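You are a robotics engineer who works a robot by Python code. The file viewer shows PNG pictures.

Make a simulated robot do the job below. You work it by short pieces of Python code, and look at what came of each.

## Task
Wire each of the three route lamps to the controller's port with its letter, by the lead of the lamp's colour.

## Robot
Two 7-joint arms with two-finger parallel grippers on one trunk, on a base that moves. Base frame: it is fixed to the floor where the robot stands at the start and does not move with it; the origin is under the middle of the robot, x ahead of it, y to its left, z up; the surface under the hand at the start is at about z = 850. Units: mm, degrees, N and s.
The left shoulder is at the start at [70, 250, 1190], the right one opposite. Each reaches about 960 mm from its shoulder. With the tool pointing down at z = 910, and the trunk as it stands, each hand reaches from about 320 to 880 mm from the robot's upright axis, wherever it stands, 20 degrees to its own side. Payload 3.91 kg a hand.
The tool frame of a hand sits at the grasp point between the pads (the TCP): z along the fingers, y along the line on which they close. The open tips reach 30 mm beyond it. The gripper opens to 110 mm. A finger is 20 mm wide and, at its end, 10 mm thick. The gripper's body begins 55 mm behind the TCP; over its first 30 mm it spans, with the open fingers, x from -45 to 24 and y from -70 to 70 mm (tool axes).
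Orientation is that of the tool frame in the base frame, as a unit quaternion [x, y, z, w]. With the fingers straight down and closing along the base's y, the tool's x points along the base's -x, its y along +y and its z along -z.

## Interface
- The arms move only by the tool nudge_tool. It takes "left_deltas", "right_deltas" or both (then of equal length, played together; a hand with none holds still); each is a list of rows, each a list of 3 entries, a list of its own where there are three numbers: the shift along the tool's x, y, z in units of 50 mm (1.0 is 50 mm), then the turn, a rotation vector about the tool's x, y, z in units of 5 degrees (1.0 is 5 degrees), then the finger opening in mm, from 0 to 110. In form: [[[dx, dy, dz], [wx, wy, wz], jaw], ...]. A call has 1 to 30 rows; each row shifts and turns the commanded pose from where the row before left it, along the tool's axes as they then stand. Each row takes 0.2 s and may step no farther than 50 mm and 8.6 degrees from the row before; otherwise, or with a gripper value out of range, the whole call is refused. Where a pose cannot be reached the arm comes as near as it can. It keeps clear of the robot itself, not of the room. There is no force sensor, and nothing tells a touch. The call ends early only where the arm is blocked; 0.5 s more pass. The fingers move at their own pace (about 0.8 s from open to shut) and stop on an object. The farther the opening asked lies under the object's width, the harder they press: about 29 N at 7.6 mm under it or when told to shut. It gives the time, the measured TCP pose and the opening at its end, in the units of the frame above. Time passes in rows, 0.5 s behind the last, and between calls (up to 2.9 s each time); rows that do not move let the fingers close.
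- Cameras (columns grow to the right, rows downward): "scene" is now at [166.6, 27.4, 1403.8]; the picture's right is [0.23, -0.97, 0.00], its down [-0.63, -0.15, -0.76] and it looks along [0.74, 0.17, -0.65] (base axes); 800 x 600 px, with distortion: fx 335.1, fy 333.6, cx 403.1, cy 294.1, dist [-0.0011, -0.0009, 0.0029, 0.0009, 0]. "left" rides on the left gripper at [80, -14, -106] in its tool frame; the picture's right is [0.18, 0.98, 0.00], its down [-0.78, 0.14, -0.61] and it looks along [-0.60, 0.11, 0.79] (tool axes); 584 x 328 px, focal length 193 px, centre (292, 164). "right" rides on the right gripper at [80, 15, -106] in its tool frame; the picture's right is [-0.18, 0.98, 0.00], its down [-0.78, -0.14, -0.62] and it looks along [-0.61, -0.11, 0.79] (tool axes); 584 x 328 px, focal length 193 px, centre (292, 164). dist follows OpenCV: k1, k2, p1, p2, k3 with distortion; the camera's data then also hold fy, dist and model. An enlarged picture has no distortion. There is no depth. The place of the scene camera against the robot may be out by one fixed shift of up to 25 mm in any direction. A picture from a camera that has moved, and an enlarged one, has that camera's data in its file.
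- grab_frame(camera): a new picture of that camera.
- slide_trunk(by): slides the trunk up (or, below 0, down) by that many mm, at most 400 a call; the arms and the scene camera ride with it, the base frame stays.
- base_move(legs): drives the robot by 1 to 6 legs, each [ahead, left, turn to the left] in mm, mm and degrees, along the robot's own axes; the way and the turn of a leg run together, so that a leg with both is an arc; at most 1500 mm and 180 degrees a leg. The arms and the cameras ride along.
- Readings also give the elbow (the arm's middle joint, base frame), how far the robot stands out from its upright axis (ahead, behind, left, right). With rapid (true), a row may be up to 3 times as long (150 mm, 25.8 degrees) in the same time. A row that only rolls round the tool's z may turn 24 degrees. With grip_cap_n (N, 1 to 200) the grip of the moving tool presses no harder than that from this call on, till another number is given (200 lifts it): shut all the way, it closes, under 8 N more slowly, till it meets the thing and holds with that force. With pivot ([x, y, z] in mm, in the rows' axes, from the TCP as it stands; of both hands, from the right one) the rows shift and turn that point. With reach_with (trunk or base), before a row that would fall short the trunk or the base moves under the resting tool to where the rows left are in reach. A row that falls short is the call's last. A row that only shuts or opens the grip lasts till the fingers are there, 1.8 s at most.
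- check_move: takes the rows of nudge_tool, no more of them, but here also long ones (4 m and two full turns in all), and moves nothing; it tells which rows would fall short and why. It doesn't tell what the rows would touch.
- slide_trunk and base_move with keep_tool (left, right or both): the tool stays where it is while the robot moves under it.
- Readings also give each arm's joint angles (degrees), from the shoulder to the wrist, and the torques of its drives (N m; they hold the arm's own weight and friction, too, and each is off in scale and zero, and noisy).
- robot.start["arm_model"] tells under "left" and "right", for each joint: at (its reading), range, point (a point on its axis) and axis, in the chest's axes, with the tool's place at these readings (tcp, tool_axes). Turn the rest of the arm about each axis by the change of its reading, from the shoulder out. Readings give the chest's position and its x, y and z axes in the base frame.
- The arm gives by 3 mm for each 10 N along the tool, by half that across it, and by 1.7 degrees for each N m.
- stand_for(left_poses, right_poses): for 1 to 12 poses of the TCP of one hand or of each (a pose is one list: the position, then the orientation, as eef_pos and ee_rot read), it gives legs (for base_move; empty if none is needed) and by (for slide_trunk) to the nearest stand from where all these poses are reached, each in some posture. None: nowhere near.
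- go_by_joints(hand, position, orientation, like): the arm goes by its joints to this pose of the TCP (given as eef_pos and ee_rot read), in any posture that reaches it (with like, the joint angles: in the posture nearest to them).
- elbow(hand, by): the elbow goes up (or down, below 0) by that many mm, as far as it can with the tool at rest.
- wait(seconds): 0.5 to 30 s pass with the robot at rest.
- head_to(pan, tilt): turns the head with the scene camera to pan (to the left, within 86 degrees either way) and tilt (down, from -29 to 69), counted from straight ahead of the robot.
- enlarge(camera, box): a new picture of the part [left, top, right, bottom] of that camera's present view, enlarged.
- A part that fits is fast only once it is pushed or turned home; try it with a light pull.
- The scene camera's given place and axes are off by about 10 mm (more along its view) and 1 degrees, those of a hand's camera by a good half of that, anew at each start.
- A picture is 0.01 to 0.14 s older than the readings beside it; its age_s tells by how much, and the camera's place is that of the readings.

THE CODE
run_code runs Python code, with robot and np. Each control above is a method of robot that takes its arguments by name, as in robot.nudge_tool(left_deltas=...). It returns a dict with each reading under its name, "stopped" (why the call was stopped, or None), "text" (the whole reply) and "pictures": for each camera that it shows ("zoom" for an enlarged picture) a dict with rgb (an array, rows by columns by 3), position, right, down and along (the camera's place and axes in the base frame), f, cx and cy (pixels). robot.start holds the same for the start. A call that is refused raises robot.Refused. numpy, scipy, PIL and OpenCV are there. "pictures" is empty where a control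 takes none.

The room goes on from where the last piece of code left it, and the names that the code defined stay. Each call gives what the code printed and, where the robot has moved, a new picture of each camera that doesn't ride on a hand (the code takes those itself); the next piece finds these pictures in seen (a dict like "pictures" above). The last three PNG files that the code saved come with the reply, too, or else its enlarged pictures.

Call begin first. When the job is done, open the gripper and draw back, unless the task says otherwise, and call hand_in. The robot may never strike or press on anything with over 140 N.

Request:
begin()

```text
The code runs in /workdir/runs/start0.
clock: 0.0
left_eef_pos: [403.7, 348.5, 1196.7]
left_ee_rot: [0.0, 1.0, 0.0, 0.0]
left_width: 110.2
left_joint angles: [-4.9, 124.3, 23.1, 124.1, 127.2, -83.4, 40.6]
left_joint torques: [9.74, 14.22, 8.04, -6.06, 0.0, -0.05, 0.07]
left_elbow: [111.1, 574.6, 1419.2]
right_eef_pos: [495.9, -72.2, 1190.6]
right_ee_rot: [0.001, 1.0, 0.001, -0.001]
right_width: 110.0
right_joint angles: [110.3, 29.2, -84.9, 106.0, -68.7, 99.1, -100.7]
right_joint torques: [20.21, 0.02, 9.14, -2.62, -0.01, 0.0, 0.04]
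right_elbow: [407.1, -426.9, 1313.9]
trunk travel left (down, up): [-625.0, 315.0]
robot x, y, heading: [0.8, -0.5, -0.3]
stands out: [541.0, 290.0, 665.0, 494.0]
chest position: [3.8, 1.5, 1189.9]
chest axes: [[1.0, 0.0, -0.0031], [0.0, 1.0, -0.0009], [0.0031, 0.0009, 1.0]]
head pan, tilt: [13.1, 40.4]
at 0 s; pictures: scene
```

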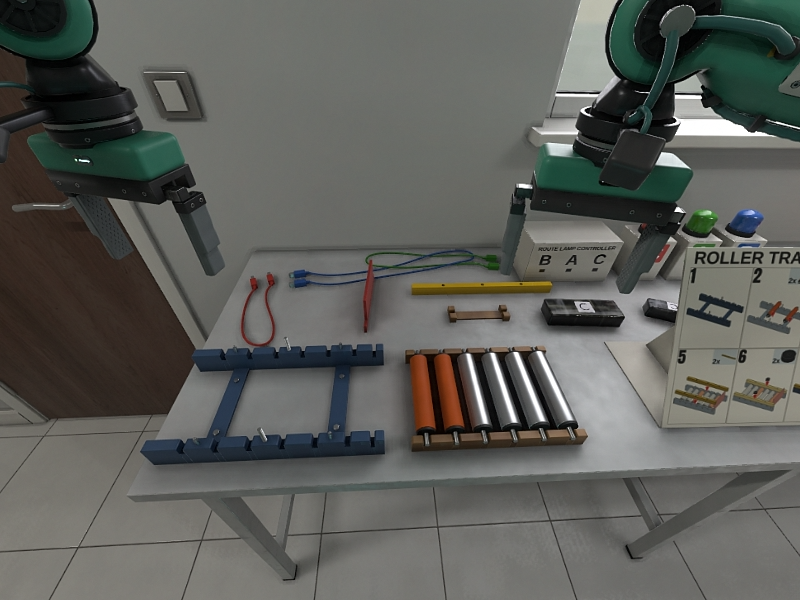

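```python
import numpy as np
from PIL import Image
print({k:(v if k not in('pictures',) else list(v)) for k,v in robot.start.items() if k!='text'})
def save(p,name):
    Image.fromarray(p['rgb']).save(name)
r=robot.enlarge(camera='scene',box=[220,220,520,370]); save(r['pictures']['zoom'],'a.png')
r=robot.enlarge(camera='scene',box=[500,190,800,340]); save(r['pictures']['zoom'],'b.png')
print(r['text'])
```

```text
{'stopped': None, 'clock': 0.0, 'left_eef_pos': [403.7, 348.5, 1196.7], 'left_ee_rot': [0.0, 1.0, 0.0, 0.0], 'left_width': 110.2, 'left_joint angles': [-4.9, 124.3, 23.1, 124.1, 127.2, -83.4, 40.6], 'left_joint torques': [9.74, 14.22, 8.04, -6.06, 0.0, -0.05, 0.07], 'left_elbow': [111.1, 574.6, 1419.2], 'right_eef_pos': [495.9, -72.2, 1190.6], 'right_ee_rot': [0.001, 1.0, 0.001, -0.001], 'right_width': 110.0, 'right_joint angles': [110.3, 29.2, -84.9, 106.0, -68.7, 99.1, -100.7], 'right_joint torques': [20.21, 0.02, 9.14, -2.62, -0.01, 0.0, 0.04], 'right_elbow': [407.1, -426.9, 1313.9], 'trunk travel left (down, up)': [-625.0, 315.0], 'robot x, y, heading': [0.8, -0.5, -0.3], 'stands out': [541.0, 290.0, 665.0, 494.0], 'chest position': [3.8, 1.5, 1189.9], 'chest axes': [[1.0, 0.0, -0.0031], [0.0, 1.0, -0.0009], [0.0031, 0.0009, 1.0]], 'head pan, tilt': [13.1, 40.4], 'pictures': ['scene', 'right', 'left'], 'arm_model': {'left': {'at': [-4.87, 124.35, 23.08, 124.14, 127.23, -83.4, 40.62], 'range': [[-66.0, 170.0], [-23.0, 147.0], [-147.0, 147.0], [2.0, 144.0], [-164.0, 164.0], [-115.0, 115.0], [-172.0, 172.0]], 'point': [[66.3, 173.3, 0.7], [66.3, 248.9, 0.8], [71.8, 347.9, 68.3], [103.6, 574.6, 230.9], [204.4, 509.2, 229.8], [394.3, 346.6, 201.8], [394.6, 346.7, 146.8]], 'axis': [[0.0, -1.0, -0.0009], [0.9967, 0.0001, -0.0818], [-0.0461, -0.8251, -0.563], [0.3285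, 0.5198, -0.7886], [-0.7549, 0.6463, 0.1115], [-0.6507, -0.7593, -0.0044], [-0.0056, -0.0011, 1.0]], 'slides': [False, False, False, False, False, False, False], 'tcp': [395.4, 346.8, 11.8], 'tool_axes': [[-1.0, -0.0003, -0.0056], [-0.0003, 1.0, 0.0011], [0.0056, 0.0011, -1.0]]}, 'right': {'at': [110.35, 29.15, -84.92, 105.98, -68.66, 99.08, -100.65], 'range': [[-66.0, 170.0], [-23.0, 147.0], [-147.0, 147.0], [2.0, 144.0], [-164.0, 164.0], [-115.0, 115.0], [-172.0, 172.0]], 'point': [[66.3, -175.5, 0.4], [66.3, -251.1, 0.3], [164.5, -309.6, 37.0], [401.9, -428.7, 127.7], [441.5, -318.4, 153.9], [487.3, -74.2, 194.1], [487.5, -74.2, 139.1]], 'axis': [[0.0, -1.0, -0.0009], [0.3507, 0.0008, -0.9365], [0.8179, -0.4874, 0.3058], [-0.3896, -0.0781, 0.9176], [0.1818, 0.9703, 0.1598], [-0.9827, 0.185, -0.005], [0.0053, 0.001, -1.0]], 'slides': [False, False, False, False, False, False, False], 'tcp': [488.3, -74.1, 4.1], 'tool_axes': [[-1.0, 0.0001, -0.0053], [0.0001, 1.0, 0.001], [0.0053, 0.001, -1.0]]}}}
2.66 times; it has an f, cx and cy of its own
at 0 s; pictures: a.png, b.png
```

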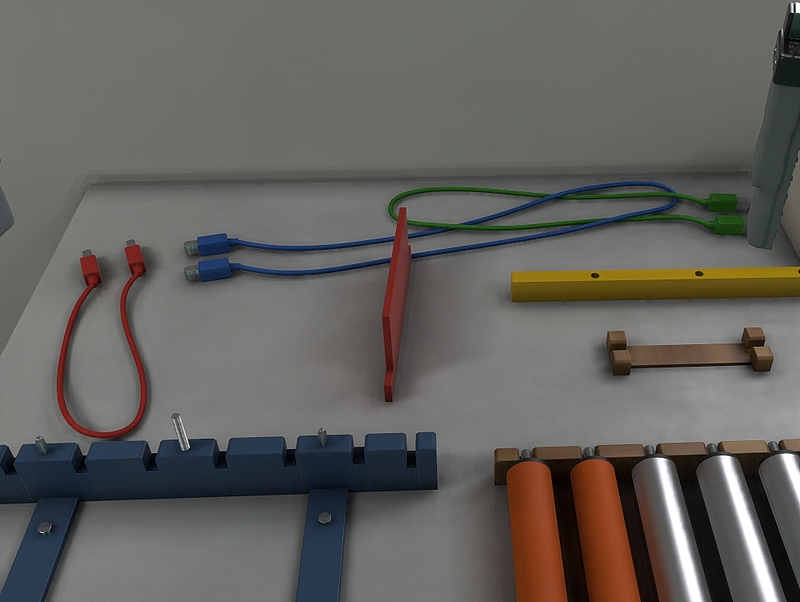

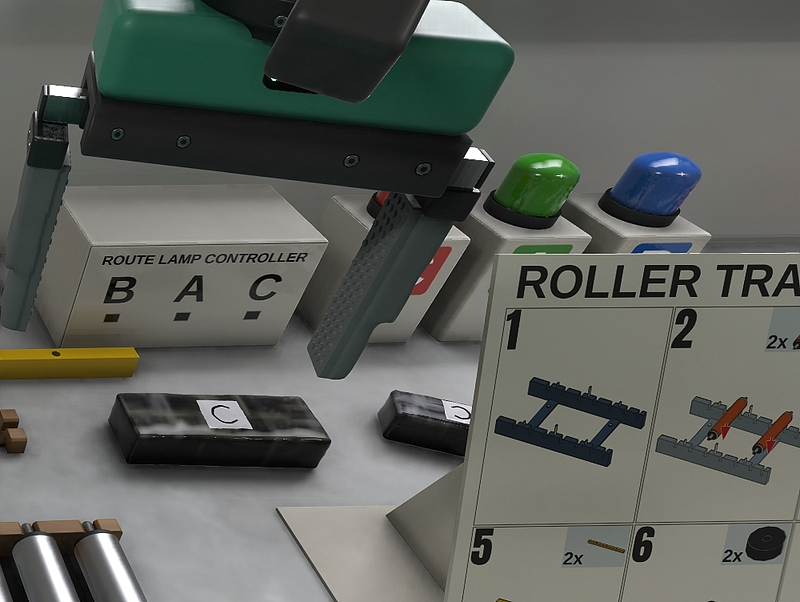

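```python
from scipy.spatial.transform import Rotation as Rot
import cv2
r=robot.head_to(pan=-25,tilt=35)
print(r['text'])
for c in ['left','right']:
    r=robot.grab_frame(camera=c); p=r['pictures'][c]; save(p,c+'.png'); print({k:v for k,v in p.items() if k!='rgb'})
```

```text
clock: 1.4
left_eef_pos: [403.5, 348.8, 1196.7]
left_ee_rot: [0.0, 1.0, -0.001, -0.001]
left_width: 110.2
left_joint angles: [-4.8, 124.3, 23.0, 124.1, 127.3, -83.5, 40.6]
left_joint torques: [9.77, 14.72, 8.09, -6.05, 0.0, -0.04, 0.05]
left_elbow: [110.7, 575.4, 1419.2]
right_eef_pos: [496.3, -72.2, 1190.3]
right_ee_rot: [0.001, 1.0, 0.0, -0.001]
right_width: 110.0
right_joint angles: [110.4, 29.1, -84.9, 105.8, -68.6, 99.2, -100.7]
right_joint torques: [19.9, -0.37, 7.97, -2.68, -0.1, -0.05, 0.09]
right_elbow: [407.1, -426.9, 1313.9]
trunk travel left (down, up): [-625.0, 315.0]
robot x, y, heading: [0.8, -0.5, -0.3]
stands out: [542.0, 290.0, 665.0, 494.0]
chest position: [3.8, 1.5, 1189.9]
chest axes: [[1.0, 0.0, -0.0031], [0.0, 1.0, -0.0009], [0.0031, 0.0009, 1.0]]
head pan, tilt: [-24.9, 34.9]
{'position': array([ 322.8,  335.7, 1304.2]), 'right': array([-0.1781,  0.984 ,  0.    ]), 'down': array([0.7768, 0.1405, 0.6139]), 'along': array([ 0.6041,  0.1093, -0.7894]), 'f': 192.9, 'cx': 292.0, 'cy': 164.0, 'age_s': 0.049}
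{'position': array([ 417.7,  -57.1, 1296.2]), 'right': array([ 0.1777,  0.9841, -0.0017]), 'down': array([ 0.7754, -0.139 ,  0.616 ]), 'along': array([ 0.606 , -0.1107, -0.7877]), 'f': 192.9, 'cx': 292.0, 'cy': 164.0, 'age_s': 0.04}
at 1 s; pictures: scene, left.png, right.png
```

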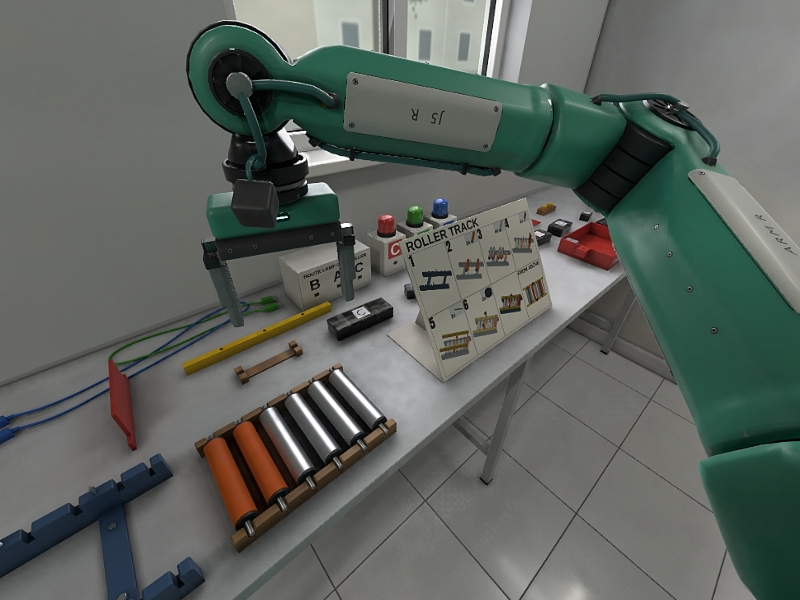

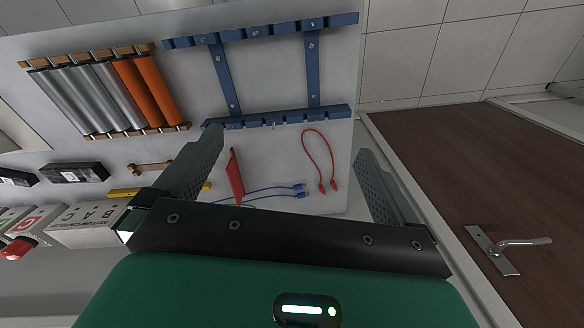

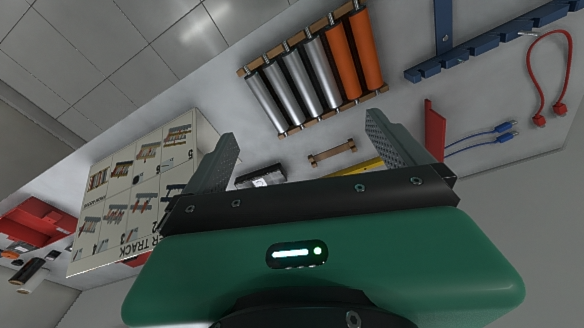

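```python
def ray(p,u,v):
    x=(u-p['cx'])/p['f']; y=(v-p['cy'])/p.get('fy',p['f'])
    if p.get('dist') is not None:
        K=np.array([[p['f'],0,p['cx']],[0,p.get('fy',p['f']),p['cy']],[0,0,1]])
        x,y=cv2.undistortPoints(np.array([[[u,v]]],float),K,np.array(p['dist'],float))[0,0]
    d=np.array(p['along'])+x*np.array(p['right'])+y*np.array(p['down'])
    return np.array(p['position'],float),d/np.linalg.norm(d)
def onz(p,u,v,z=850):
    o,d=ray(p,u,v); return o+d*(z-o[2])/d[2]
def onplane(p,u,v,pt,n):
    o,d=ray(p,u,v); n=np.array(n,float); return o+d*((np.array(pt)-o)@n)/(d@n)
def proj(p,P):
    q=np.array(P,float)-np.array(p['position'])
    z=q@np.array(p['along'])
    return np.array([p['cx']+p['f']*(q@np.array(p['right']))/z, p['cy']+p.get('fy',p['f'])*(q@np.array(p['down']))/z])
def tri(obs):
    A=np.zeros((3,3));b=np.zeros(3);L=[]
    for p,u,v in obs:
        o,d=ray(p,u,v);M=np.eye(3)-np.outer(d,d);A+=M;b+=M@o;L.append((o,M))
    P=np.linalg.solve(A,b)
    return P,[round(float(np.linalg.norm(M@(P-o))),2) for o,M in L]
np.set_printoptions(precision=1,suppress=True,linewidth=150)
S0=robot.start['pictures']['scene']
print({k:v for k,v in S0.items() if k!='rgb'})
for n,(u,v) in dict(tblFL=(130,497),tblBL=(252,250),tblF=(790,466),red1=(254,284),red2=(271,280),redloop=(258,346),blue1=(299,274),blue2=(299,283),green1=(492,259),green2=(492,266),ctrlL=(524,281),ctrlR=(603,280),yelL=(412,295),yelR=(551,292),redplate=(366,332),signL=(662,428),signback=(604,342),blk=(546,325),blkR=(619,327),redlampL=(622,279)).items():
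    print(n,onz(S0,u,v))
S1=seen['scene']
r=robot.enlarge(camera='scene',box=[270,180,470,330]); save(r['pictures']['zoom'],'a.png')
```

```text
{'position': array([ 166.6,   27.4, 1403.8]), 'right': array([ 0.2, -1. ,  0. ]), 'down': array([-0.6, -0.1, -0.8]), 'along': array([ 0.7,  0.2, -0.7]), 'f': 335.1, 'cx': 403.1, 'cy': 294.1, 'fy': 333.6, 'dist': array([-0., -0.,  0.,  0.,  0.]), 'model': 'radial', 'age_s': 0.045}
tblFL [251.7 464.8 850. ]
tblBL [892.6 663.3 850. ]
tblF [ 527.7 -519.7  850. ]
red1 [747. 566. 850.]
red2 [772.5 531.1 850. ]
redloop [557.6 438.7 850. ]
blue1 [813.8 470.2 850. ]
blue2 [777.4 452.1 850. ]
green1 [1006.8  -41.4  850. ]
green2 [971.4 -42.4 850. ]
ctrlL [ 921.3 -127.3  850. ]
ctrlR [ 974.6 -333.   850. ]
yelL [797.1 150.9 850. ]
yelR [ 890.  -192.6  850. ]
redplate [649.  224.9 850. ]
signL [ 550.8 -342.7  850. ]
signback [ 739.1 -287.8  850. ]
blk [ 763.9 -169.6  850. ]
blkR [ 795.7 -330.9  850. ]
redlampL [ 991.1 -383.6  850. ]
at 1 s; pictures: a.png
```

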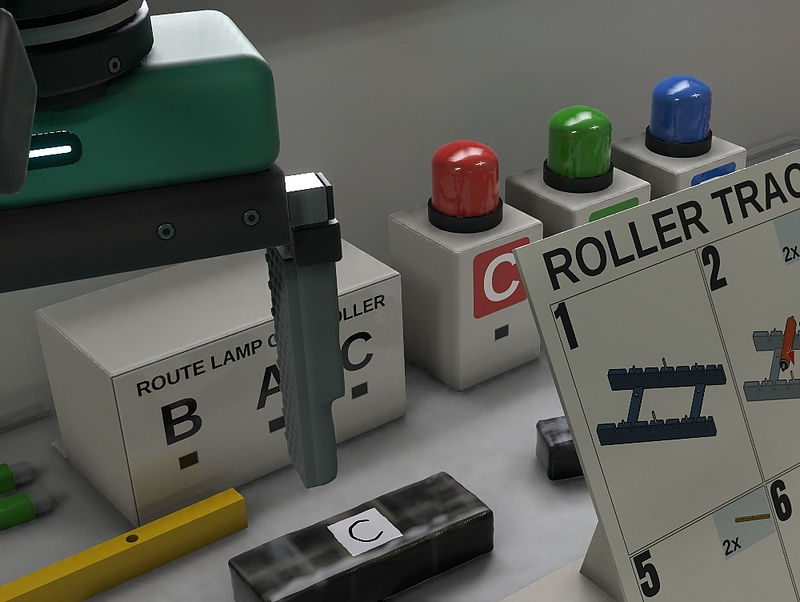

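```python
r=robot.slide_trunk(by=300); print(r['text'])
r=robot.head_to(pan=-25,tilt=42)
```

```text
clock: 5.7
left_eef_pos: [403.6, 348.4, 1497.8]
left_ee_rot: [0.0, 1.0, -0.001, -0.001]
left_width: 110.2
left_joint angles: [-4.7, 124.3, 23.0, 124.2, 127.3, -83.4, 40.6]
left_joint torques: [10.33, 15.0, 8.22, -6.25, 0.06, -0.12, 0.04]
left_elbow: [106.0, 577.1, 1720.8]
right_eef_pos: [496.1, -71.8, 1489.6]
right_ee_rot: [0.001, 1.0, 0.0, -0.001]
right_width: 110.0
right_joint angles: [110.2, 29.2, -84.8, 106.1, -68.7, 99.2, -100.5]
right_joint torques: [21.21, 0.33, 8.81, -3.17, 0.21, 0.15, 0.06]
right_elbow: [406.5, -429.8, 1616.1]
trunk travel left (down, up): [-925.0, 15.0]
robot x, y, heading: [0.8, -0.5, -0.3]
stands out: [542.0, 290.0, 665.0, 495.0]
chest position: [4.4, 0.7, 1488.2]
chest axes: [[1.0, 0.0, -0.0033], [0.0, 1.0, -0.0009], [0.0033, 0.0009, 1.0]]
head pan, tilt: [-24.9, 34.9]
at 7 s; pictures: scene
```

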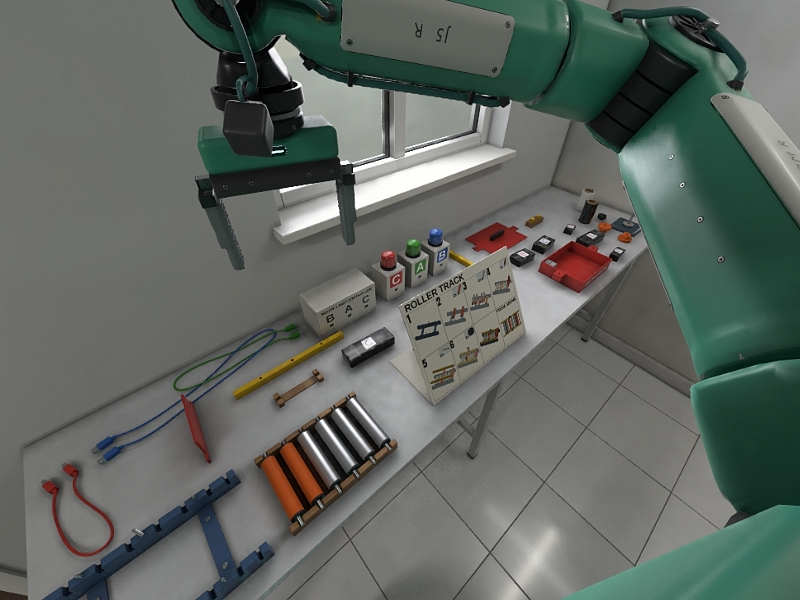

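```python
S2=seen['scene']
Z1=robot.enlarge(camera='scene',box=[290,210,490,360])['pictures']['zoom']; save(Z1,'a.png')
Z2=robot.enlarge(camera='scene',box=[160,300,320,420])['pictures']['zoom']; save(Z2,'b.png')
Z3=robot.enlarge(camera='scene',box=[20,420,180,570])['pictures']['zoom']; save(Z3,'c.png')
```

```text
at 7 s; pictures: a.png, b.png, c.png
```

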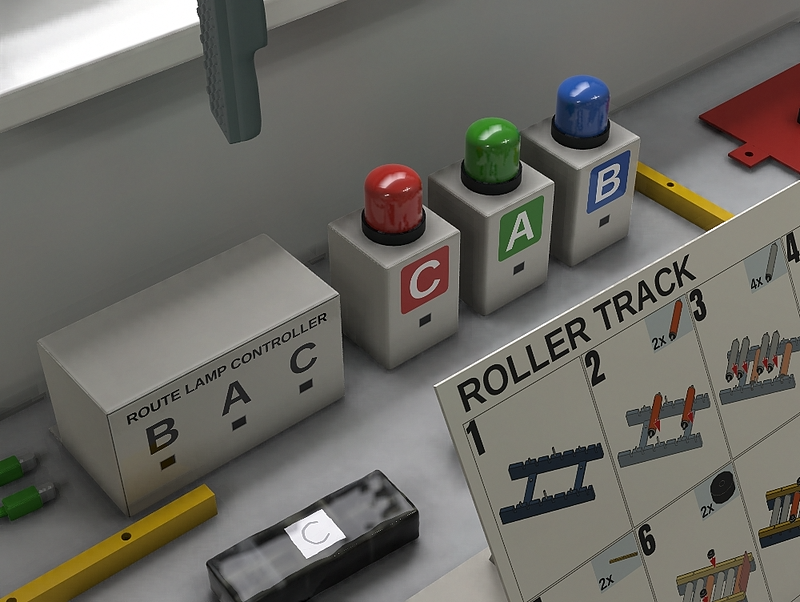

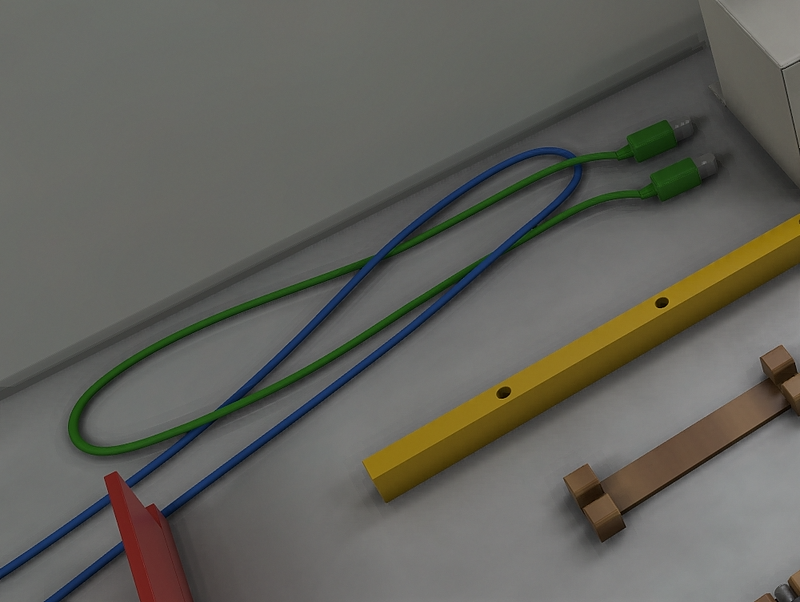

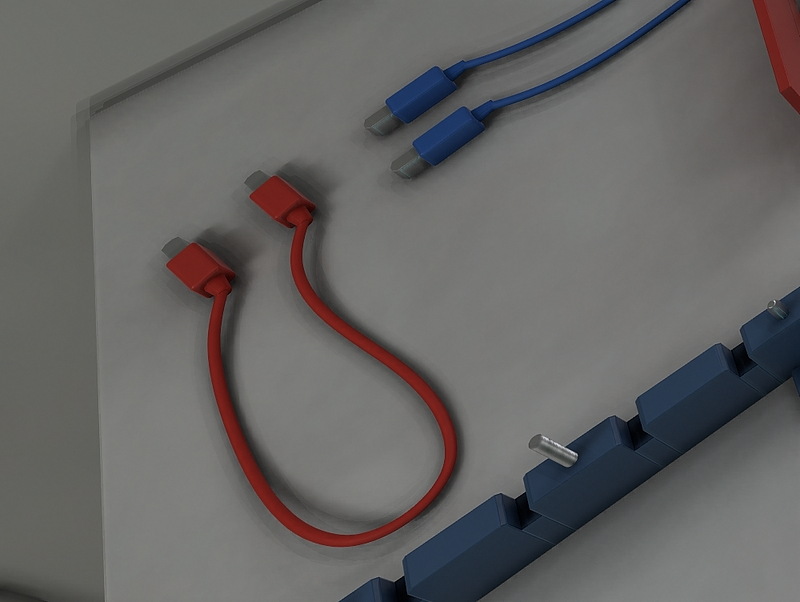

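```python
import time
# triangulate some features between S0 and S2
for n,a,b in [('tblBL',(252,250),(23,446)),('ctrlFLbot',(524,281),(322,339)),('signL',(662,428),(433,405)),('signTop',(688,248),(399,306)),('yelL',(412,295),(237,400)),('signback',(604,342),(390,361))]:
    print(n,tri([(S0,*a),(S2,*b)]))
r=robot.base_move(legs=[[0,0,15.7]]); print(r['text'])
r=robot.head_to(pan=0,tilt=69)
```

```text
tblBL (array([904.4, 674.2, 840.9]), [0.47, 0.47])
ctrlFLbot (array([ 891.8, -113.6,  876.2]), [8.05, 8.05])
signL (array([ 537.2, -319.2,  880.5]), [7.84, 7.84])
signTop (array([ 688.6, -290. , 1129.2]), [6.51, 6.51])
yelL (array([803.8, 158.5, 846.4]), [6.69, 6.69])
signback (array([ 731.8, -277.2,  862.3]), [6.01, 6.01])
clock: 8.6
left_eef_pos: [288.4, 448.5, 1496.5]
left_ee_rot: [-0.141, 0.99, -0.002, -0.001]
left_width: 110.2
left_joint angles: [-4.7, 124.3, 23.0, 124.2, 127.3, -83.5, 40.6]
left_joint torques: [9.46, 14.67, 8.18, -6.19, 0.02, 0.03, 0.01]
left_elbow: [-58.3, 581.2, 1720.3]
right_eef_pos: [495.4, 69.6, 1490.2]
right_ee_rot: [-0.14, 0.99, -0.001, 0.0]
right_width: 110.0
right_joint angles: [110.3, 29.1, -84.8, 106.1, -68.6, 99.2, -100.5]
right_joint torques: [21.14, 0.51, 7.46, -3.41, 0.04, 0.12, -0.07]
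right_elbow: [510.6, -297.9, 1616.5]
trunk travel left (down, up): [-924.0, 16.0]
robot x, y, heading: [4.5, -3.3, 16.3]
stands out: [541.0, 290.0, 666.0, 493.0]
chest position: [3.7, 3.7, 1489.2]
chest axes: [[0.9605, 0.2782, -0.0029], [-0.2782, 0.9605, -0.0016], [0.0023, 0.0023, 1.0]]
head pan, tilt: [-24.9, 42.0]
at 10 s; pictures: scene
```

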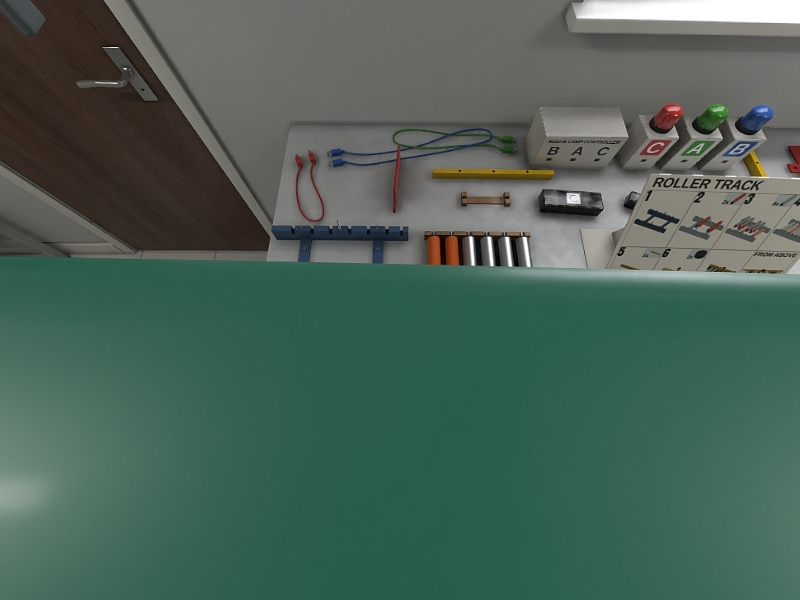

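```python
TH=np.radians(15.7)
RT=Rot.from_euler('z',TH).as_matrix()   # table frame -> base frame
def T(P): return RT.T@np.array(P,float)   # base -> table
def B(P): return RT@np.array(P,float)
ST={}
JAW={'left':110,'right':110}
def upd(r):
    for k,v in r.items():
        if k not in('pictures','text'): ST[k]=v
    if r.get('stopped'): print('STOPPED:',r['stopped'])
    return r
def pose(h):
    return T(ST[h+'_eef_pos']), RT.T@Rot.from_quat(ST[h+'_ee_rot']).as_matrix()
def ori(yaw=0,tilt=0,flip=False,roll=0):
    # table frame. fingers down, tilted forward by tilt, heading yaw; camera on the near side unless flip
    R0=np.diag([-1.,1,-1])
    if flip: R0=R0@np.diag([-1.,-1,1])
    return Rot.from_euler('z',yaw,degrees=True).as_matrix()@Rot.from_euler('x',roll,degrees=True).as_matrix()@Rot.from_euler('y',-tilt,degrees=True).as_matrix()@R0
def interp(p0,R0,p1,R1,n):
    rv=Rot.from_matrix(R0.T@R1).as_rotvec()
    return [(p0+(p1-p0)*k/n, R0@Rot.from_rotvec(rv*k/n).as_matrix()) for k in range(1,n+1)]
def nsteps(p0,R0,p1,R1,step,astep):
    a=np.degrees(Rot.from_matrix(R0.T@R1).magnitude())
    return int(max(1,np.ceil(np.linalg.norm(p1-p0)/step),np.ceil(a/astep)))
def torows(p0,R0,poses,jaw):
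    rows=[]
    for p,R in poses:
        rows.append([list(map(float,R0.T@(p-p0)/50)),list(map(float,np.degrees(Rot.from_matrix(R0.T@R).as_rotvec())/5)),float(jaw)])
        p0,R0=p,R
    return rows
def mv(step=35,astep=7,check=False,kw={},**tg):
    # tg: left=(pos,R) / right=(pos,R) in the table frame (None keeps)
    cur={h:pose(h) for h in tg}
    tg={h:(cur[h][0] if v[0] is None else np.array(v[0],float), cur[h][1] if v[1] is None else v[1]) for h,v in tg.items()}
    n=max(nsteps(*cur[h],*tg[h],step,astep) for h in tg)
    rows={h:torows(*cur[h],interp(*cur[h],*tg[h],n),JAW[h]) for h in tg}
    if check:
        r=robot.check_move(**{h+'_deltas':rows[h][:30] for h in tg}); print(r['text']); return r
    for i in range(0,n,30):
        r=upd(robot.nudge_tool(**{h+'_deltas':rows[h][i:i+30] for h in tg},**kw))
        if r['stopped']: break
    for h in tg:
        p,R=pose(h); e=np.linalg.norm(p-tg[h][0]); a=np.degrees(Rot.from_matrix(R.T@tg[h][1]).magnitude())
        if e>3 or a>1.5: print('OFF',h,p-tg[h][0],round(a,1),r['text'][-400:])
    return r
def grip(h,w,n=1,**kw):
    JAW[h]=w
    r=upd(robot.nudge_tool(**{h+'_deltas':[[[0,0,0],[0,0,0],float(w)]]*n},**kw)); return ST[h+'_width']
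def toT(p):
    q=dict(p)
    for k in('position','right','down','along'): q[k]=T(p[k])
    return q
def shot(c,name=None,box=None):
    if box is None:
        r=robot.grab_frame(camera=c); p=r['pictures'][c]
    else:
        r=robot.enlarge(camera=c,box=[int(round(b)) for b in box]); p=r['pictures']['zoom']
    p=toT(p); p['cam']=c
    if c!='scene': p['tool']=pose(c)
    if name: save(p,name+'.png')
    return p
def status():
    for h in('left','right'):
        p,R=pose(h); print(h,p,'z',np.round(R[:,2],2).tolist(),'x',np.round(R[:,0],2).tolist(),'w',ST[h+'_width'],'elbow',T(ST[h+'_elbow']),'q',ST[h+'_joint angles'])
    x=ST['robot x, y, heading']; print('base',T([x[0],x[1],0])[:2],round(x[2]-15.7,1),'chest',T(ST['chest position']),'t',ST['clock'])
upd(robot.head_to(pan=0,tilt=45)); status()
S3=shot('scene')
pl=shot('left','left'); pr=shot('right','right')
```

```text
left [ 401.2  352.5 1497.1] z [-0.0, -0.0, -1.0] x [-1.0, -0.01, 0.0] w 110.2 elbow [ 101.1  575.3 1720.3] q [-4.7, 124.3, 23.0, 124.1, 127.3, -83.5, 40.5]
right [ 496.2  -67.4 1490.9] z [-0.0, -0.0, -1.0] x [-1.0, -0.01, 0.0] w 110.0 elbow [ 410.9 -425.  1616.5] q [110.3, 29.1, -84.8, 106.0, -68.6, 99.3, -100.5]
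base [ 3.4 -4.4] 0.5 chest [   3.9    2.3 1489.7] t 11.2
at 11 s; pictures: scene, left.png, right.png
```

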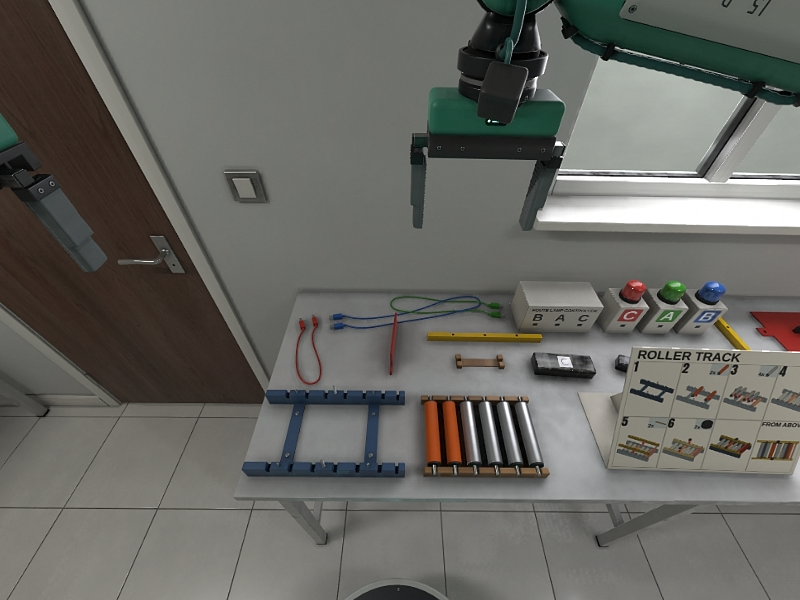

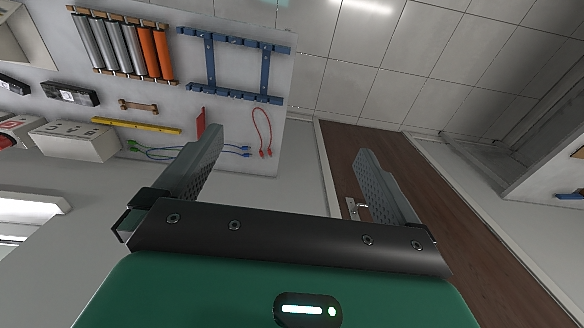

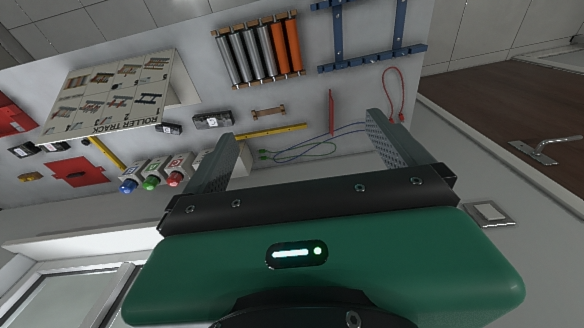

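```python
print(S3['position'],S3['along'])
for n,(u,v,z) in dict(basefront=(397,580,250),basefront0=(397,580,350),legL=(321,545,0),legM=(602,547,0),tblFL=(234,497,850),tblBL=(299,291,850),tblF=(790,503,850),red1=(302,324,858),red2=(316,322,858),redloop=(310,384,852),blue1=(338,317,858),blue2=(338,326,858),green1=(495,306,858),green2=(495,314,858),ctrlL=(518,332,850),ctrlR=(588,333,850),yelL=(427,341,850),yelR=(541,343,850),redplateF=(391,375,850),signL=(609,469,850),signback=(578,393,850),blk=(530,375,850),blkR=(593,379,850),lampC=(605,332,850),lampB=(705,334,850)).items():
    print(n,onz(S3,u,v,z))
S0T,S1T,S2T=toT(S0),toT(S1),toT(S2)
print('sill',tri([(S3,533,223),(S0T,528,133),(S2T,272,230)]))
print('signtop',tri([(S3,634,347),(S0T,688,248),(S2T,399,306)]))
print('ctrltop',tri([(S3,529,305),(S0T,532,251),(S2T,317,313)]))
print('redplate top',tri([(S3,396,316),(S0T,371,260),(S2T,182,395)]))
```

```text
[ 165.     2.8 1694.3] [ 0.7  0.  -0.7]
basefront [275.9  23.2 250. ]
basefront0 [268.2  21.8 350. ]
legL [400.8 338.7   0. ]
legM [ 405.7 -804.1    0. ]
tblFL [366.4 378.5 850. ]
tblBL [1016.7  382.9  850. ]
tblF [ 367.3 -845.   850. ]
red1 [856.6 334.8 858. ]
red2 [865.4 291.1 858. ]
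redloop [644.5 266.4 852. ]
blue1 [887.5 222.7 858. ]
blue2 [849.2 217.1 858. ]
green1 [ 942.1 -303.5  858. ]
green2 [ 905.7 -296.7  858. ]
ctrlL [ 836.8 -358.7  850. ]
ctrlR [ 835.5 -580.7  850. ]
yelL [798.  -66.9 850. ]
yelR [ 794.2 -419.9  850. ]
redplateF [676.3  41.1 850. ]
signL [ 432.4 -476.   850. ]
signback [ 625.7 -473.5  850. ]
blk [ 680.5 -356.4  850. ]
blkR [ 669.8 -531.7  850. ]
lampC [ 840.3 -636.7  850. ]
lampB [ 836.8 -952.3  850. ]
sill (array([ 965.6, -339.5, 1196.2]), [19.65, 6.24, 23.62])
signtop (array([ 580. , -464.1, 1131.7]), [4.08, 4.67, 8.53])
ctrltop (array([ 882. , -378.5,  932.1]), [5.36, 6.85, 11.74])
redplate top (array([818.3,  29.9, 957.6]), [8.87, 4.35, 12.56])
at 11 s; pictures: none, as the robot has not moved
```

```python
upd(robot.slide_trunk(by=-200)); status()
mv(left=([760,270,1030],ori(0,10)),check=True)
mv(right=([760,-250,1080],ori(0,10)),check=True)
```

```text
left [ 399.5  353.7 1298.1] z [-0.0, -0.0, -1.0] x [-1.0, -0.01, 0.0] w 110.2 elbow [ 103.6  578.  1518.6] q [-4.5, 124.3, 22.9, 124.1, 127.3, -83.5, 40.5]
right [ 496.   -67.5 1292.3] z [-0.0, -0.0, -1.0] x [-1.0, -0.01, 0.0] w 110.0 elbow [ 411.  -422.8 1414.5] q [110.3, 29.1, -84.7, 105.9, -68.6, 99.3, -100.6]
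base [ 3.4 -4.4] 0.5 chest [   3.1   -0.3 1289.5] t 14.1
left hand would fall short: row 12, 13, 14 (row 12: joint 1, 2 at its end (1 is at the shoulder); short by 9.0 mm and 0.0 degrees; another posture of the arm reaches the last pose; with reach_with the robot looks for a place from which the rows are in reach)
every row is in reach
at 14 s; pictures: scene
```

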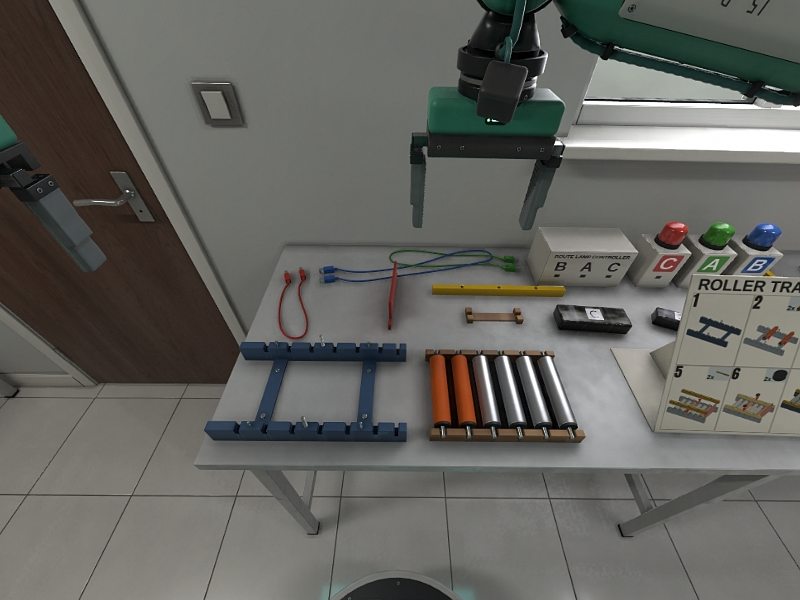

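```python
from scipy.optimize import least_squares
AM=robot.start['arm_model']
def fk(h,q,chest=None):
    m=AM[h]; Rc=np.eye(3); tc=np.zeros(3); pts=[]
    for i in range(7):
        p=np.array(m['point'][i]); a=np.array(m['axis'][i]); a=a/np.linalg.norm(a)
        pts.append(Rc@p+tc)
        Ri=Rot.from_rotvec(a*np.radians(q[i]-m['at'][i])).as_matrix()
        tc=Rc@(p-Ri@p)+tc; Rc=Rc@Ri
    tcp=Rc@np.array(m['tcp'])+tc; Rt=Rc@np.array(m['tool_axes']).T
    if chest is None: chest=curchest()
    cp,cR=chest
    return cR@tcp+cp, cR@Rt, np.array([cR@x+cp for x in pts])
def curchest(): return T(ST['chest position']), RT.T@np.array(ST['chest axes']).T
def mkchest(u,v,z,yaw=0): return np.array([u,v,z],float),Rot.from_euler('z',yaw,degrees=True).as_matrix()
for h in('left','right'):
    p,R,pts=fk(h,ST[h+'_joint angles']); print(p,pose(h)[0],np.degrees(Rot.from_matrix(R.T@pose(h)[1]).magnitude())); print(pts)
LO=np.array(AM['left']['range'])[:,0]; HI=np.array(AM['left']['range'])[:,1]
def ik(h,p,R,q0,chest=None,w=0.02):
    if chest is None: chest=curchest()
    q0=np.clip(np.array(q0,float),LO+1,HI-1)
    def f(q):
        pp,RR,_=fk(h,q,chest)
        return np.r_[pp-p,5*np.degrees(Rot.from_matrix(RR.T@R).as_rotvec()),w*(q-q0)]
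    s=least_squares(f,q0,bounds=(LO,HI),max_nfev=60)
    return s.x,np.linalg.norm(s.fun[:6])
def allik(h,p,R,chest=None,n=20,seed=0):
    rng=np.random.default_rng(seed); out=[]
    for i in range(n):
        q,e=ik(h,np.array(p,float),R,rng.uniform(LO,HI),chest,w=0.005)
        if e<1: out.append(q)
    return out
t=time.time()
for q in allik('left',[760,270,1030],ori(0,10)):
    print(q, fk('left',q)[2][3], round(min(np.min(q-LO),np.min(HI-q))))
print(time.time()-t)
```

```text
[ 395.5  350.2 1301.2] [ 399.5  353.7 1298.1] 0.46608199929732563
[[  68.1  173.5 1289.9]
 [  67.6  249.1 1289.9]
 [  72.1  348.3 1357.2]
 [ 101.6  575.5 1519.5]
 [ 203.   511.1 1518.6]
 [ 394.6  350.3 1491.2]
 [ 394.8  350.4 1436.2]]
[ 491.7  -70.6 1293.4] [ 496.   -67.5 1292.3] 0.15515890529317966
[[  70.8 -175.3 1289.9]
 [  71.3 -250.8 1289.8]
 [ 170.1 -308.5 1326.2]
 [ 408.8 -425.5 1416.3]
 [ 447.6 -315.  1442.6]
 [ 491.4  -70.5 1483.4]
 [ 491.4  -70.6 1428.4]]
[ 110.2   20.5 -147.    67.2  128.1  -48.3   26.2] [ 427.6  381.4 1405. ] 0
[ 110.2  -17.4  147.    67.2 -128.6  -48.1  -29.7] [ 435.4  142.9 1407.3] 0
[ 105.2  -23.   133.6   67.2 -114.   -54.8  -35. ] [ 432.9  108.8 1374.8] 0
[  59.4   23.3  -39.4   67.2 -136.4   99.1 -157.5] [ 394.9  397.9 1113.4] 14
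[  83.6   33.6  -89.7   67.2  -99.3   76.6 -145.7] [ 408.3  456.1 1251.3] 26
[  90.8   32.9 -103.5   67.2  -90.    70.  -145.1] [ 412.7  452.3 1290.3] 27
[  53.9   14.4  -21.2   67.2   25.8 -105.4   13.2] [ 392.5  344.  1075.8] 10
[ 65.4  28.4 -53.8  67.2  55.7 -93.   27.7] [ 398.1  427.4 1150.8] 22
[109.  -19.1 143.3  67.2  55.7  49.9 148.5] [ 434.8  132.5 1399. ] 4
[ 67.9  29.8 -59.3  67.2  59.8 -90.6  29.2] [ 399.5  435.6 1165.6] 24
[ 63.5  27.  -49.5  67.2  52.3 -94.9  26.3] [ 397.1  419.8 1139.3] 20
[  54.8   16.3  -24.7   67.2   29.5 -104.4   15.2] [ 392.8  355.7 1081.8] 11
[ 62.1 -23.   46.4  67.2 132.1  97.1 151.8] [ 405.6  108.6 1127.5] 0
2.1401565074920654
at 14 s; pictures: none, as the robot has not moved
```

```python
def gbj(h,p,R,like=None):
    kw={} if like is None else dict(like=[float(x) for x in like])
    r=upd(robot.go_by_joints(hand=h,position=B(p).tolist(),orientation=Rot.from_matrix(RT@R).as_quat().tolist(),**kw)); return r
q,e=ik('left',np.array([620,300,1230.]),ori(0,10),[110,29,-85,100,-69,99,-130]); print(q,e)
gbj('left',[620,300,1230],ori(0,10),q); status()
mv(left=([800,270,1020],ori(0,5)),right=([800,-230,1060],ori(0,5))); status()
pl=shot('left','left'); pr=shot('right','right')
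```

```text
[ 105.2   51.5  -91.9   97.7  -86.5   91.6 -134.2] 0.0024073626041324694
left [ 620.8  299.6 1229.8] z [0.18, 0.0, -0.98] x [-0.98, -0.0, -0.18] w 110.2 elbow [ 323.1  554.6 1351.2] q [103.0, 51.7, -88.6, 98.9, -87.8, 93.4, -133.0]
right [ 495.7  -68.2 1290.4] z [-0.0, -0.0, -1.0] x [-1.0, -0.01, 0.0] w 110.0 elbow [ 410.1 -425.9 1417.2] q [110.1, 29.2, -84.7, 106.3, -68.8, 99.2, -100.4]
base [ 3.4 -4.4] 0.5 chest [   5.1    0.8 1290.7] t 20.5
left [ 799.   269.5 1019.9] z [0.09, -0.0, -1.0] x [-1.0, 0.0, -0.09] w 110.2 elbow [ 436.2  406.9 1256. ] q [84.6, 25.4, -92.5, 50.6, -92.8, 78.3, -154.7]
right [ 800.9 -229.9 1061.8] z [0.08, 0.0, -1.0] x [-1.0, 0.0, -0.08] w 110.0 elbow [ 448.9 -392.7 1285.3] q [88.5, 24.3, -93.7, 53.0, -90.9, 81.2, -150.5]
base [ 3.4 -4.4] 0.5 chest [   6.8   -1.1 1293.3] t 24.2
at 24 s; pictures: scene, left.png, right.png
```

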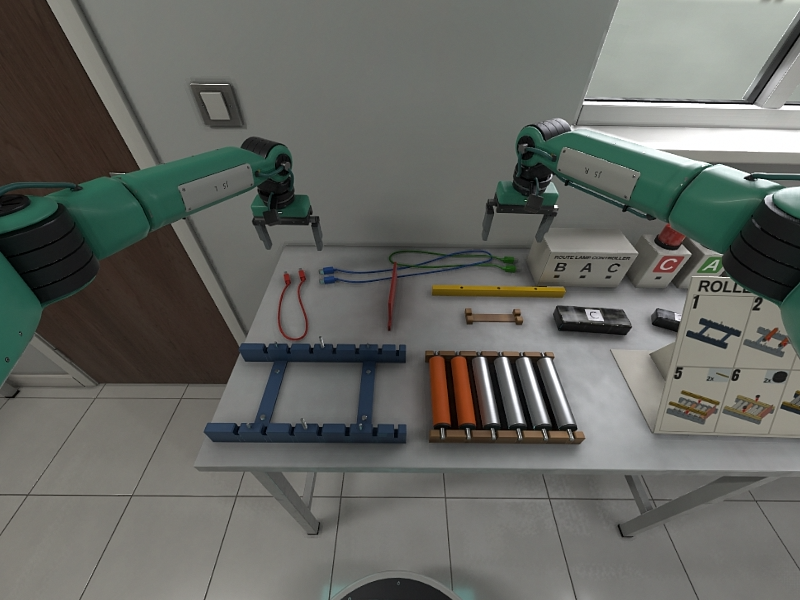

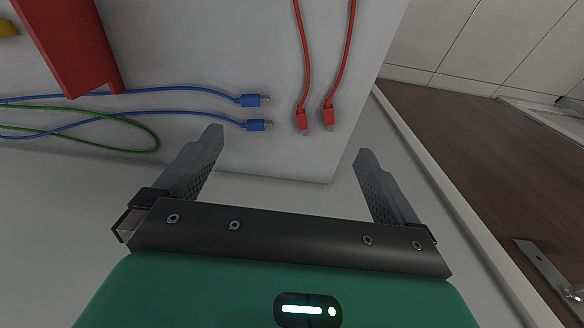

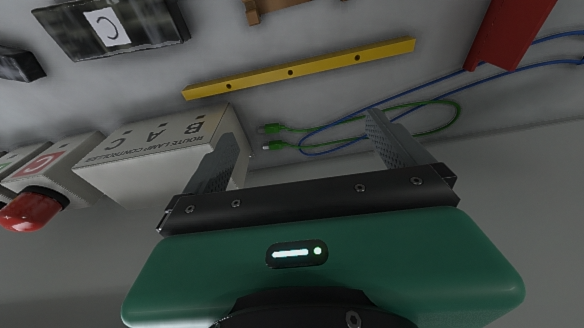

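```python
L1=pl;R1=pr
La=shot('left','a',[230,80,350,148])
Ra=shot('right','b',[240,105,340,165])
Rb=shot('right','c',[110,95,230,160])
print(La['rgb'].shape,La['f'])
```

```text
(328, 584, 3) 930.6
at 24 s; pictures: a.png, b.png, c.png
```

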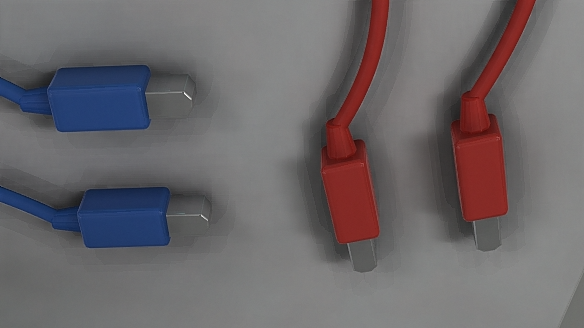

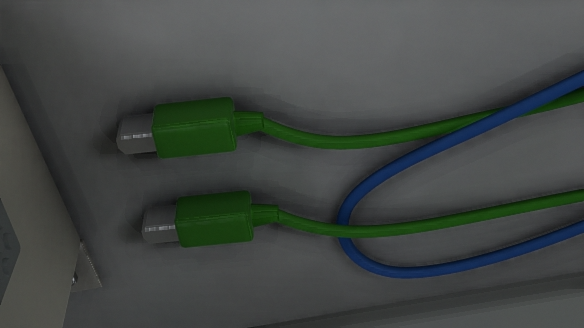

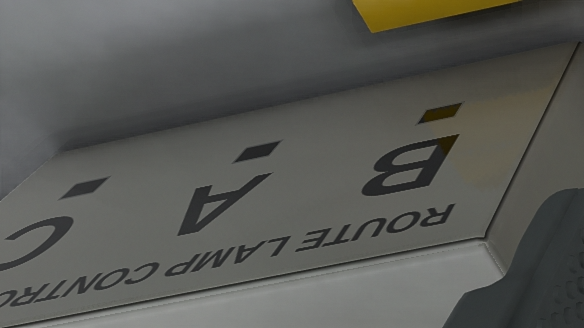

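```python
for n,(u,v) in dict(blueA=(100,90),blueB=(125,215),redA=(350,195),redB=(482,175)).items(): print(n,onz(La,u,v,865))
mv(left=([835,290,925],ori(0,20))); status()
L2=shot('left','left')
```

```text
blueA [833.9 213.2 865. ]
blueB [873.5 222.2 865. ]
redA [853.3 289.7 865. ]
redB [839.2 327.1 865. ]
left [834.2 290.5 924.2] z [0.34, 0.0, -0.94] x [-0.94, 0.0, -0.34] w 110.2 elbow [ 428.9  407.2 1205.4] q [76.7, 25.5, -93.9, 47.5, -101.6, 56.4, -153.9]
right [ 799.6 -231.  1062.2] z [0.08, 0.0, -1.0] x [-1.0, 0.0, -0.08] w 110.0 elbow [ 448.9 -392.7 1285.3] q [88.6, 24.3, -93.7, 53.1, -90.9, 81.3, -150.4]
base [ 3.4 -4.4] 0.5 chest [   6.6   -1.  1293.3] t 25.4
at 25 s; pictures: scene, left.png
```

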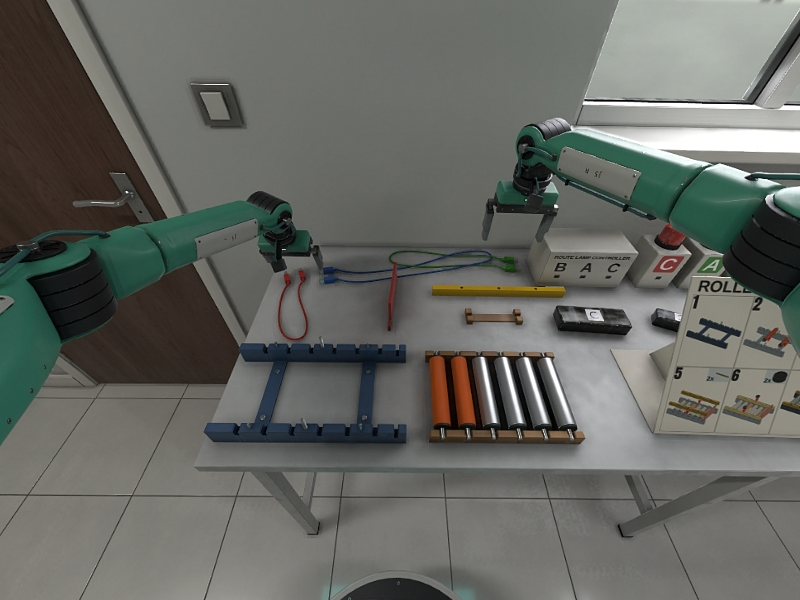

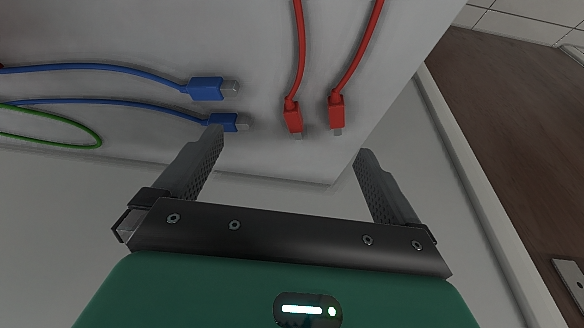

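```python
def flip(p):
    q=dict(p); H,W=p['rgb'].shape[:2]
    q['rgb']=p['rgb'][::-1,::-1].copy(); q['right']=-p['right']; q['down']=-p['down']; q['cx']=W-1-p['cx']; q['cy']=H-1-p['cy']; q['flipped']=not p.get('flipped',False); return q
def up(p,k=2,gain=1.0):
    q=dict(p); q['rgb']=np.clip(cv2.resize(p['rgb'],None,fx=k,fy=k,interpolation=cv2.INTER_CUBIC).astype(float)*gain,0,255).astype(np.uint8)
    q['f']=p['f']*k; q['cx']=(p['cx']+.5)*k-.5; q['cy']=(p['cy']+.5)*k-.5
    if 'fy' in p: q['fy']=p['fy']*k
    return q
def zoom(c,P,name=None,w=98,k=2,gain=1.4,uv=None):
    f=shot(c); H,W=f['rgb'].shape[:2]
    u,v=proj(f,P) if uv is None else uv
    h=w*H/W
    u=np.clip(u,w/2,W-w/2); v=np.clip(v,h/2,H-h/2)
    p=shot(c,None,[u-w/2,v-h/2,u+w/2,v+h/2])
    if p['down'][2]>0.05: p=flip(p)
    p=up(p,k,gain)
    if name: save(p,name+'.png')
    return p
L2a=zoom('left',[850,310,858],'a')
L2b=zoom('left',[850,225,858],'b',w=120)
print({k:v for k,v in L2a.items() if k!='rgb'}); print(L2['along'],L2['right'])
```

```text
{'position': array([723.3, 276.1, 997.6]), 'right': array([ 0.2, -1. ,  0.1]), 'down': array([-0.5, -0.1, -0.8]), 'along': array([ 0.8,  0.1, -0.5]), 'f': 2299.4, 'cx': 844.7, 'cy': -251.5, 'age_s': 0.029, 'cam': 'left', 'tool': (array([834.2, 290.5, 924.2]), array([[-0.9,  0. ,  0.3],
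       [ 0. ,  1. ,  0. ],
       [-0.3,  0. , -0.9]])), 'flipped': True}
[ 0.8  0.1 -0.5] [-0.2  1.  -0.1]
at 25 s; pictures: a.png, b.png
```

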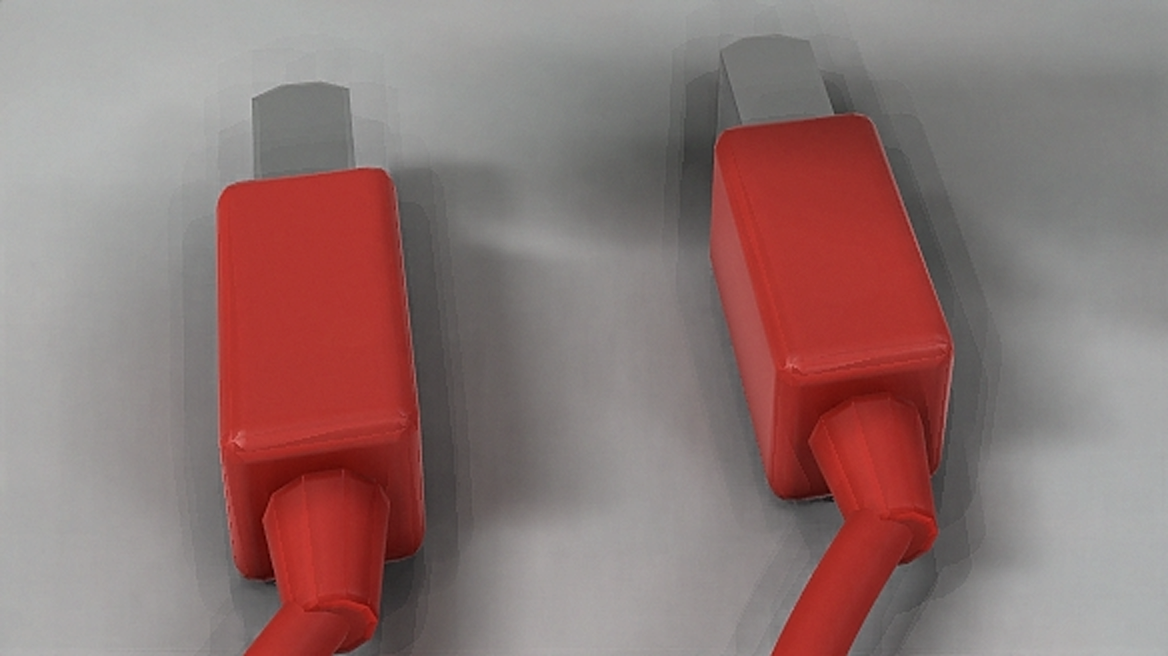

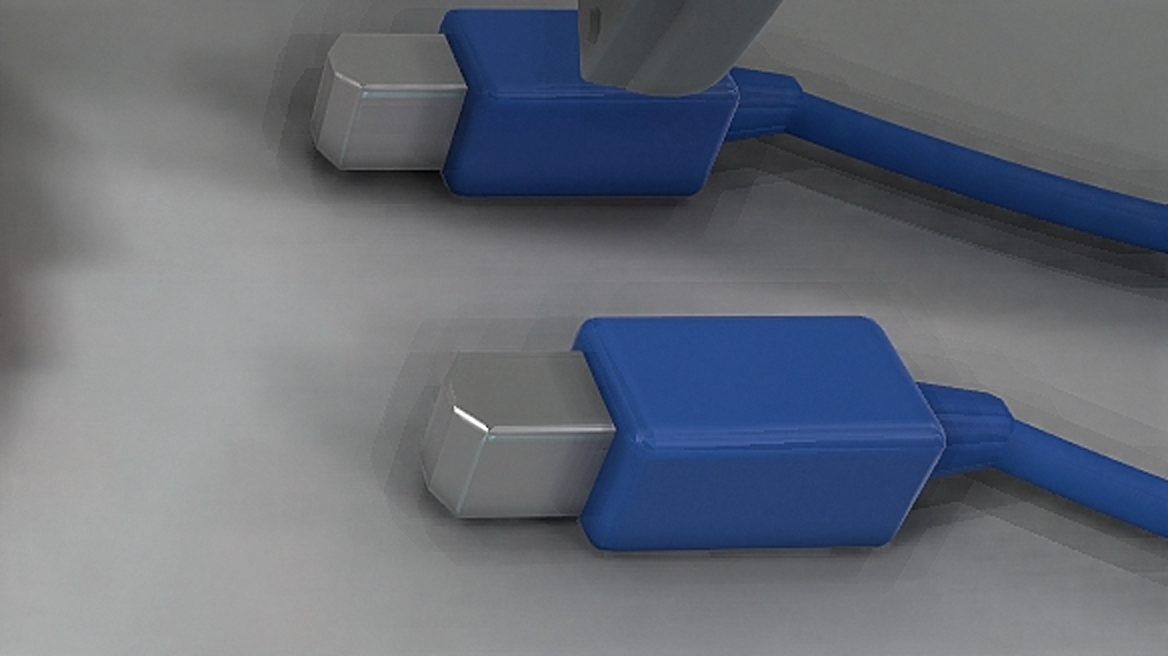

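```python
for n,a,b in [('rl',(498,133),(228,448)),('rr',(453,139),(414,420)),('fl',(508,215),(220,186)),('fr',(463,222),(394,170))]:
    print(n,tri([(La,*a),(L2a,*b)]))
for n,a,b in [('blue top near nose',(146,92),(640,446)),('blue top near rear',(48,95),(945,440)),('far nose',(150,131),(590,316)),('far rear',(56,132),(878,316)),('nose',(185,92),(490,430))]:
    print(n,tri([(La,*a),(L2b,*b)]))
```

```text
rl (array([821.8, 326.4, 872.3]), [0.96, 0.96])
rr (array([825.1, 314.2, 874.2]), [1.13, 1.13])
fl (array([848.5, 338.6, 868.9]), [0.68, 0.68])
fr (array([853.9, 326.2, 868.3]), [0.78, 0.78])
blue top near nose (array([830.6, 225.9, 867.2]), [0.57, 0.57])
blue top near rear (array([838.2, 198.6, 865. ]), [0.03, 0.03])
far nose (array([841.9, 228.3, 868.4]), [0.05, 0.05])
far rear (array([848.6, 201.6, 866.9]), [0.48, 0.48])
nose (array([829.5, 237.3, 866.5]), [0.26, 0.26])
at 25 s; pictures: none, as the robot has not moved
```

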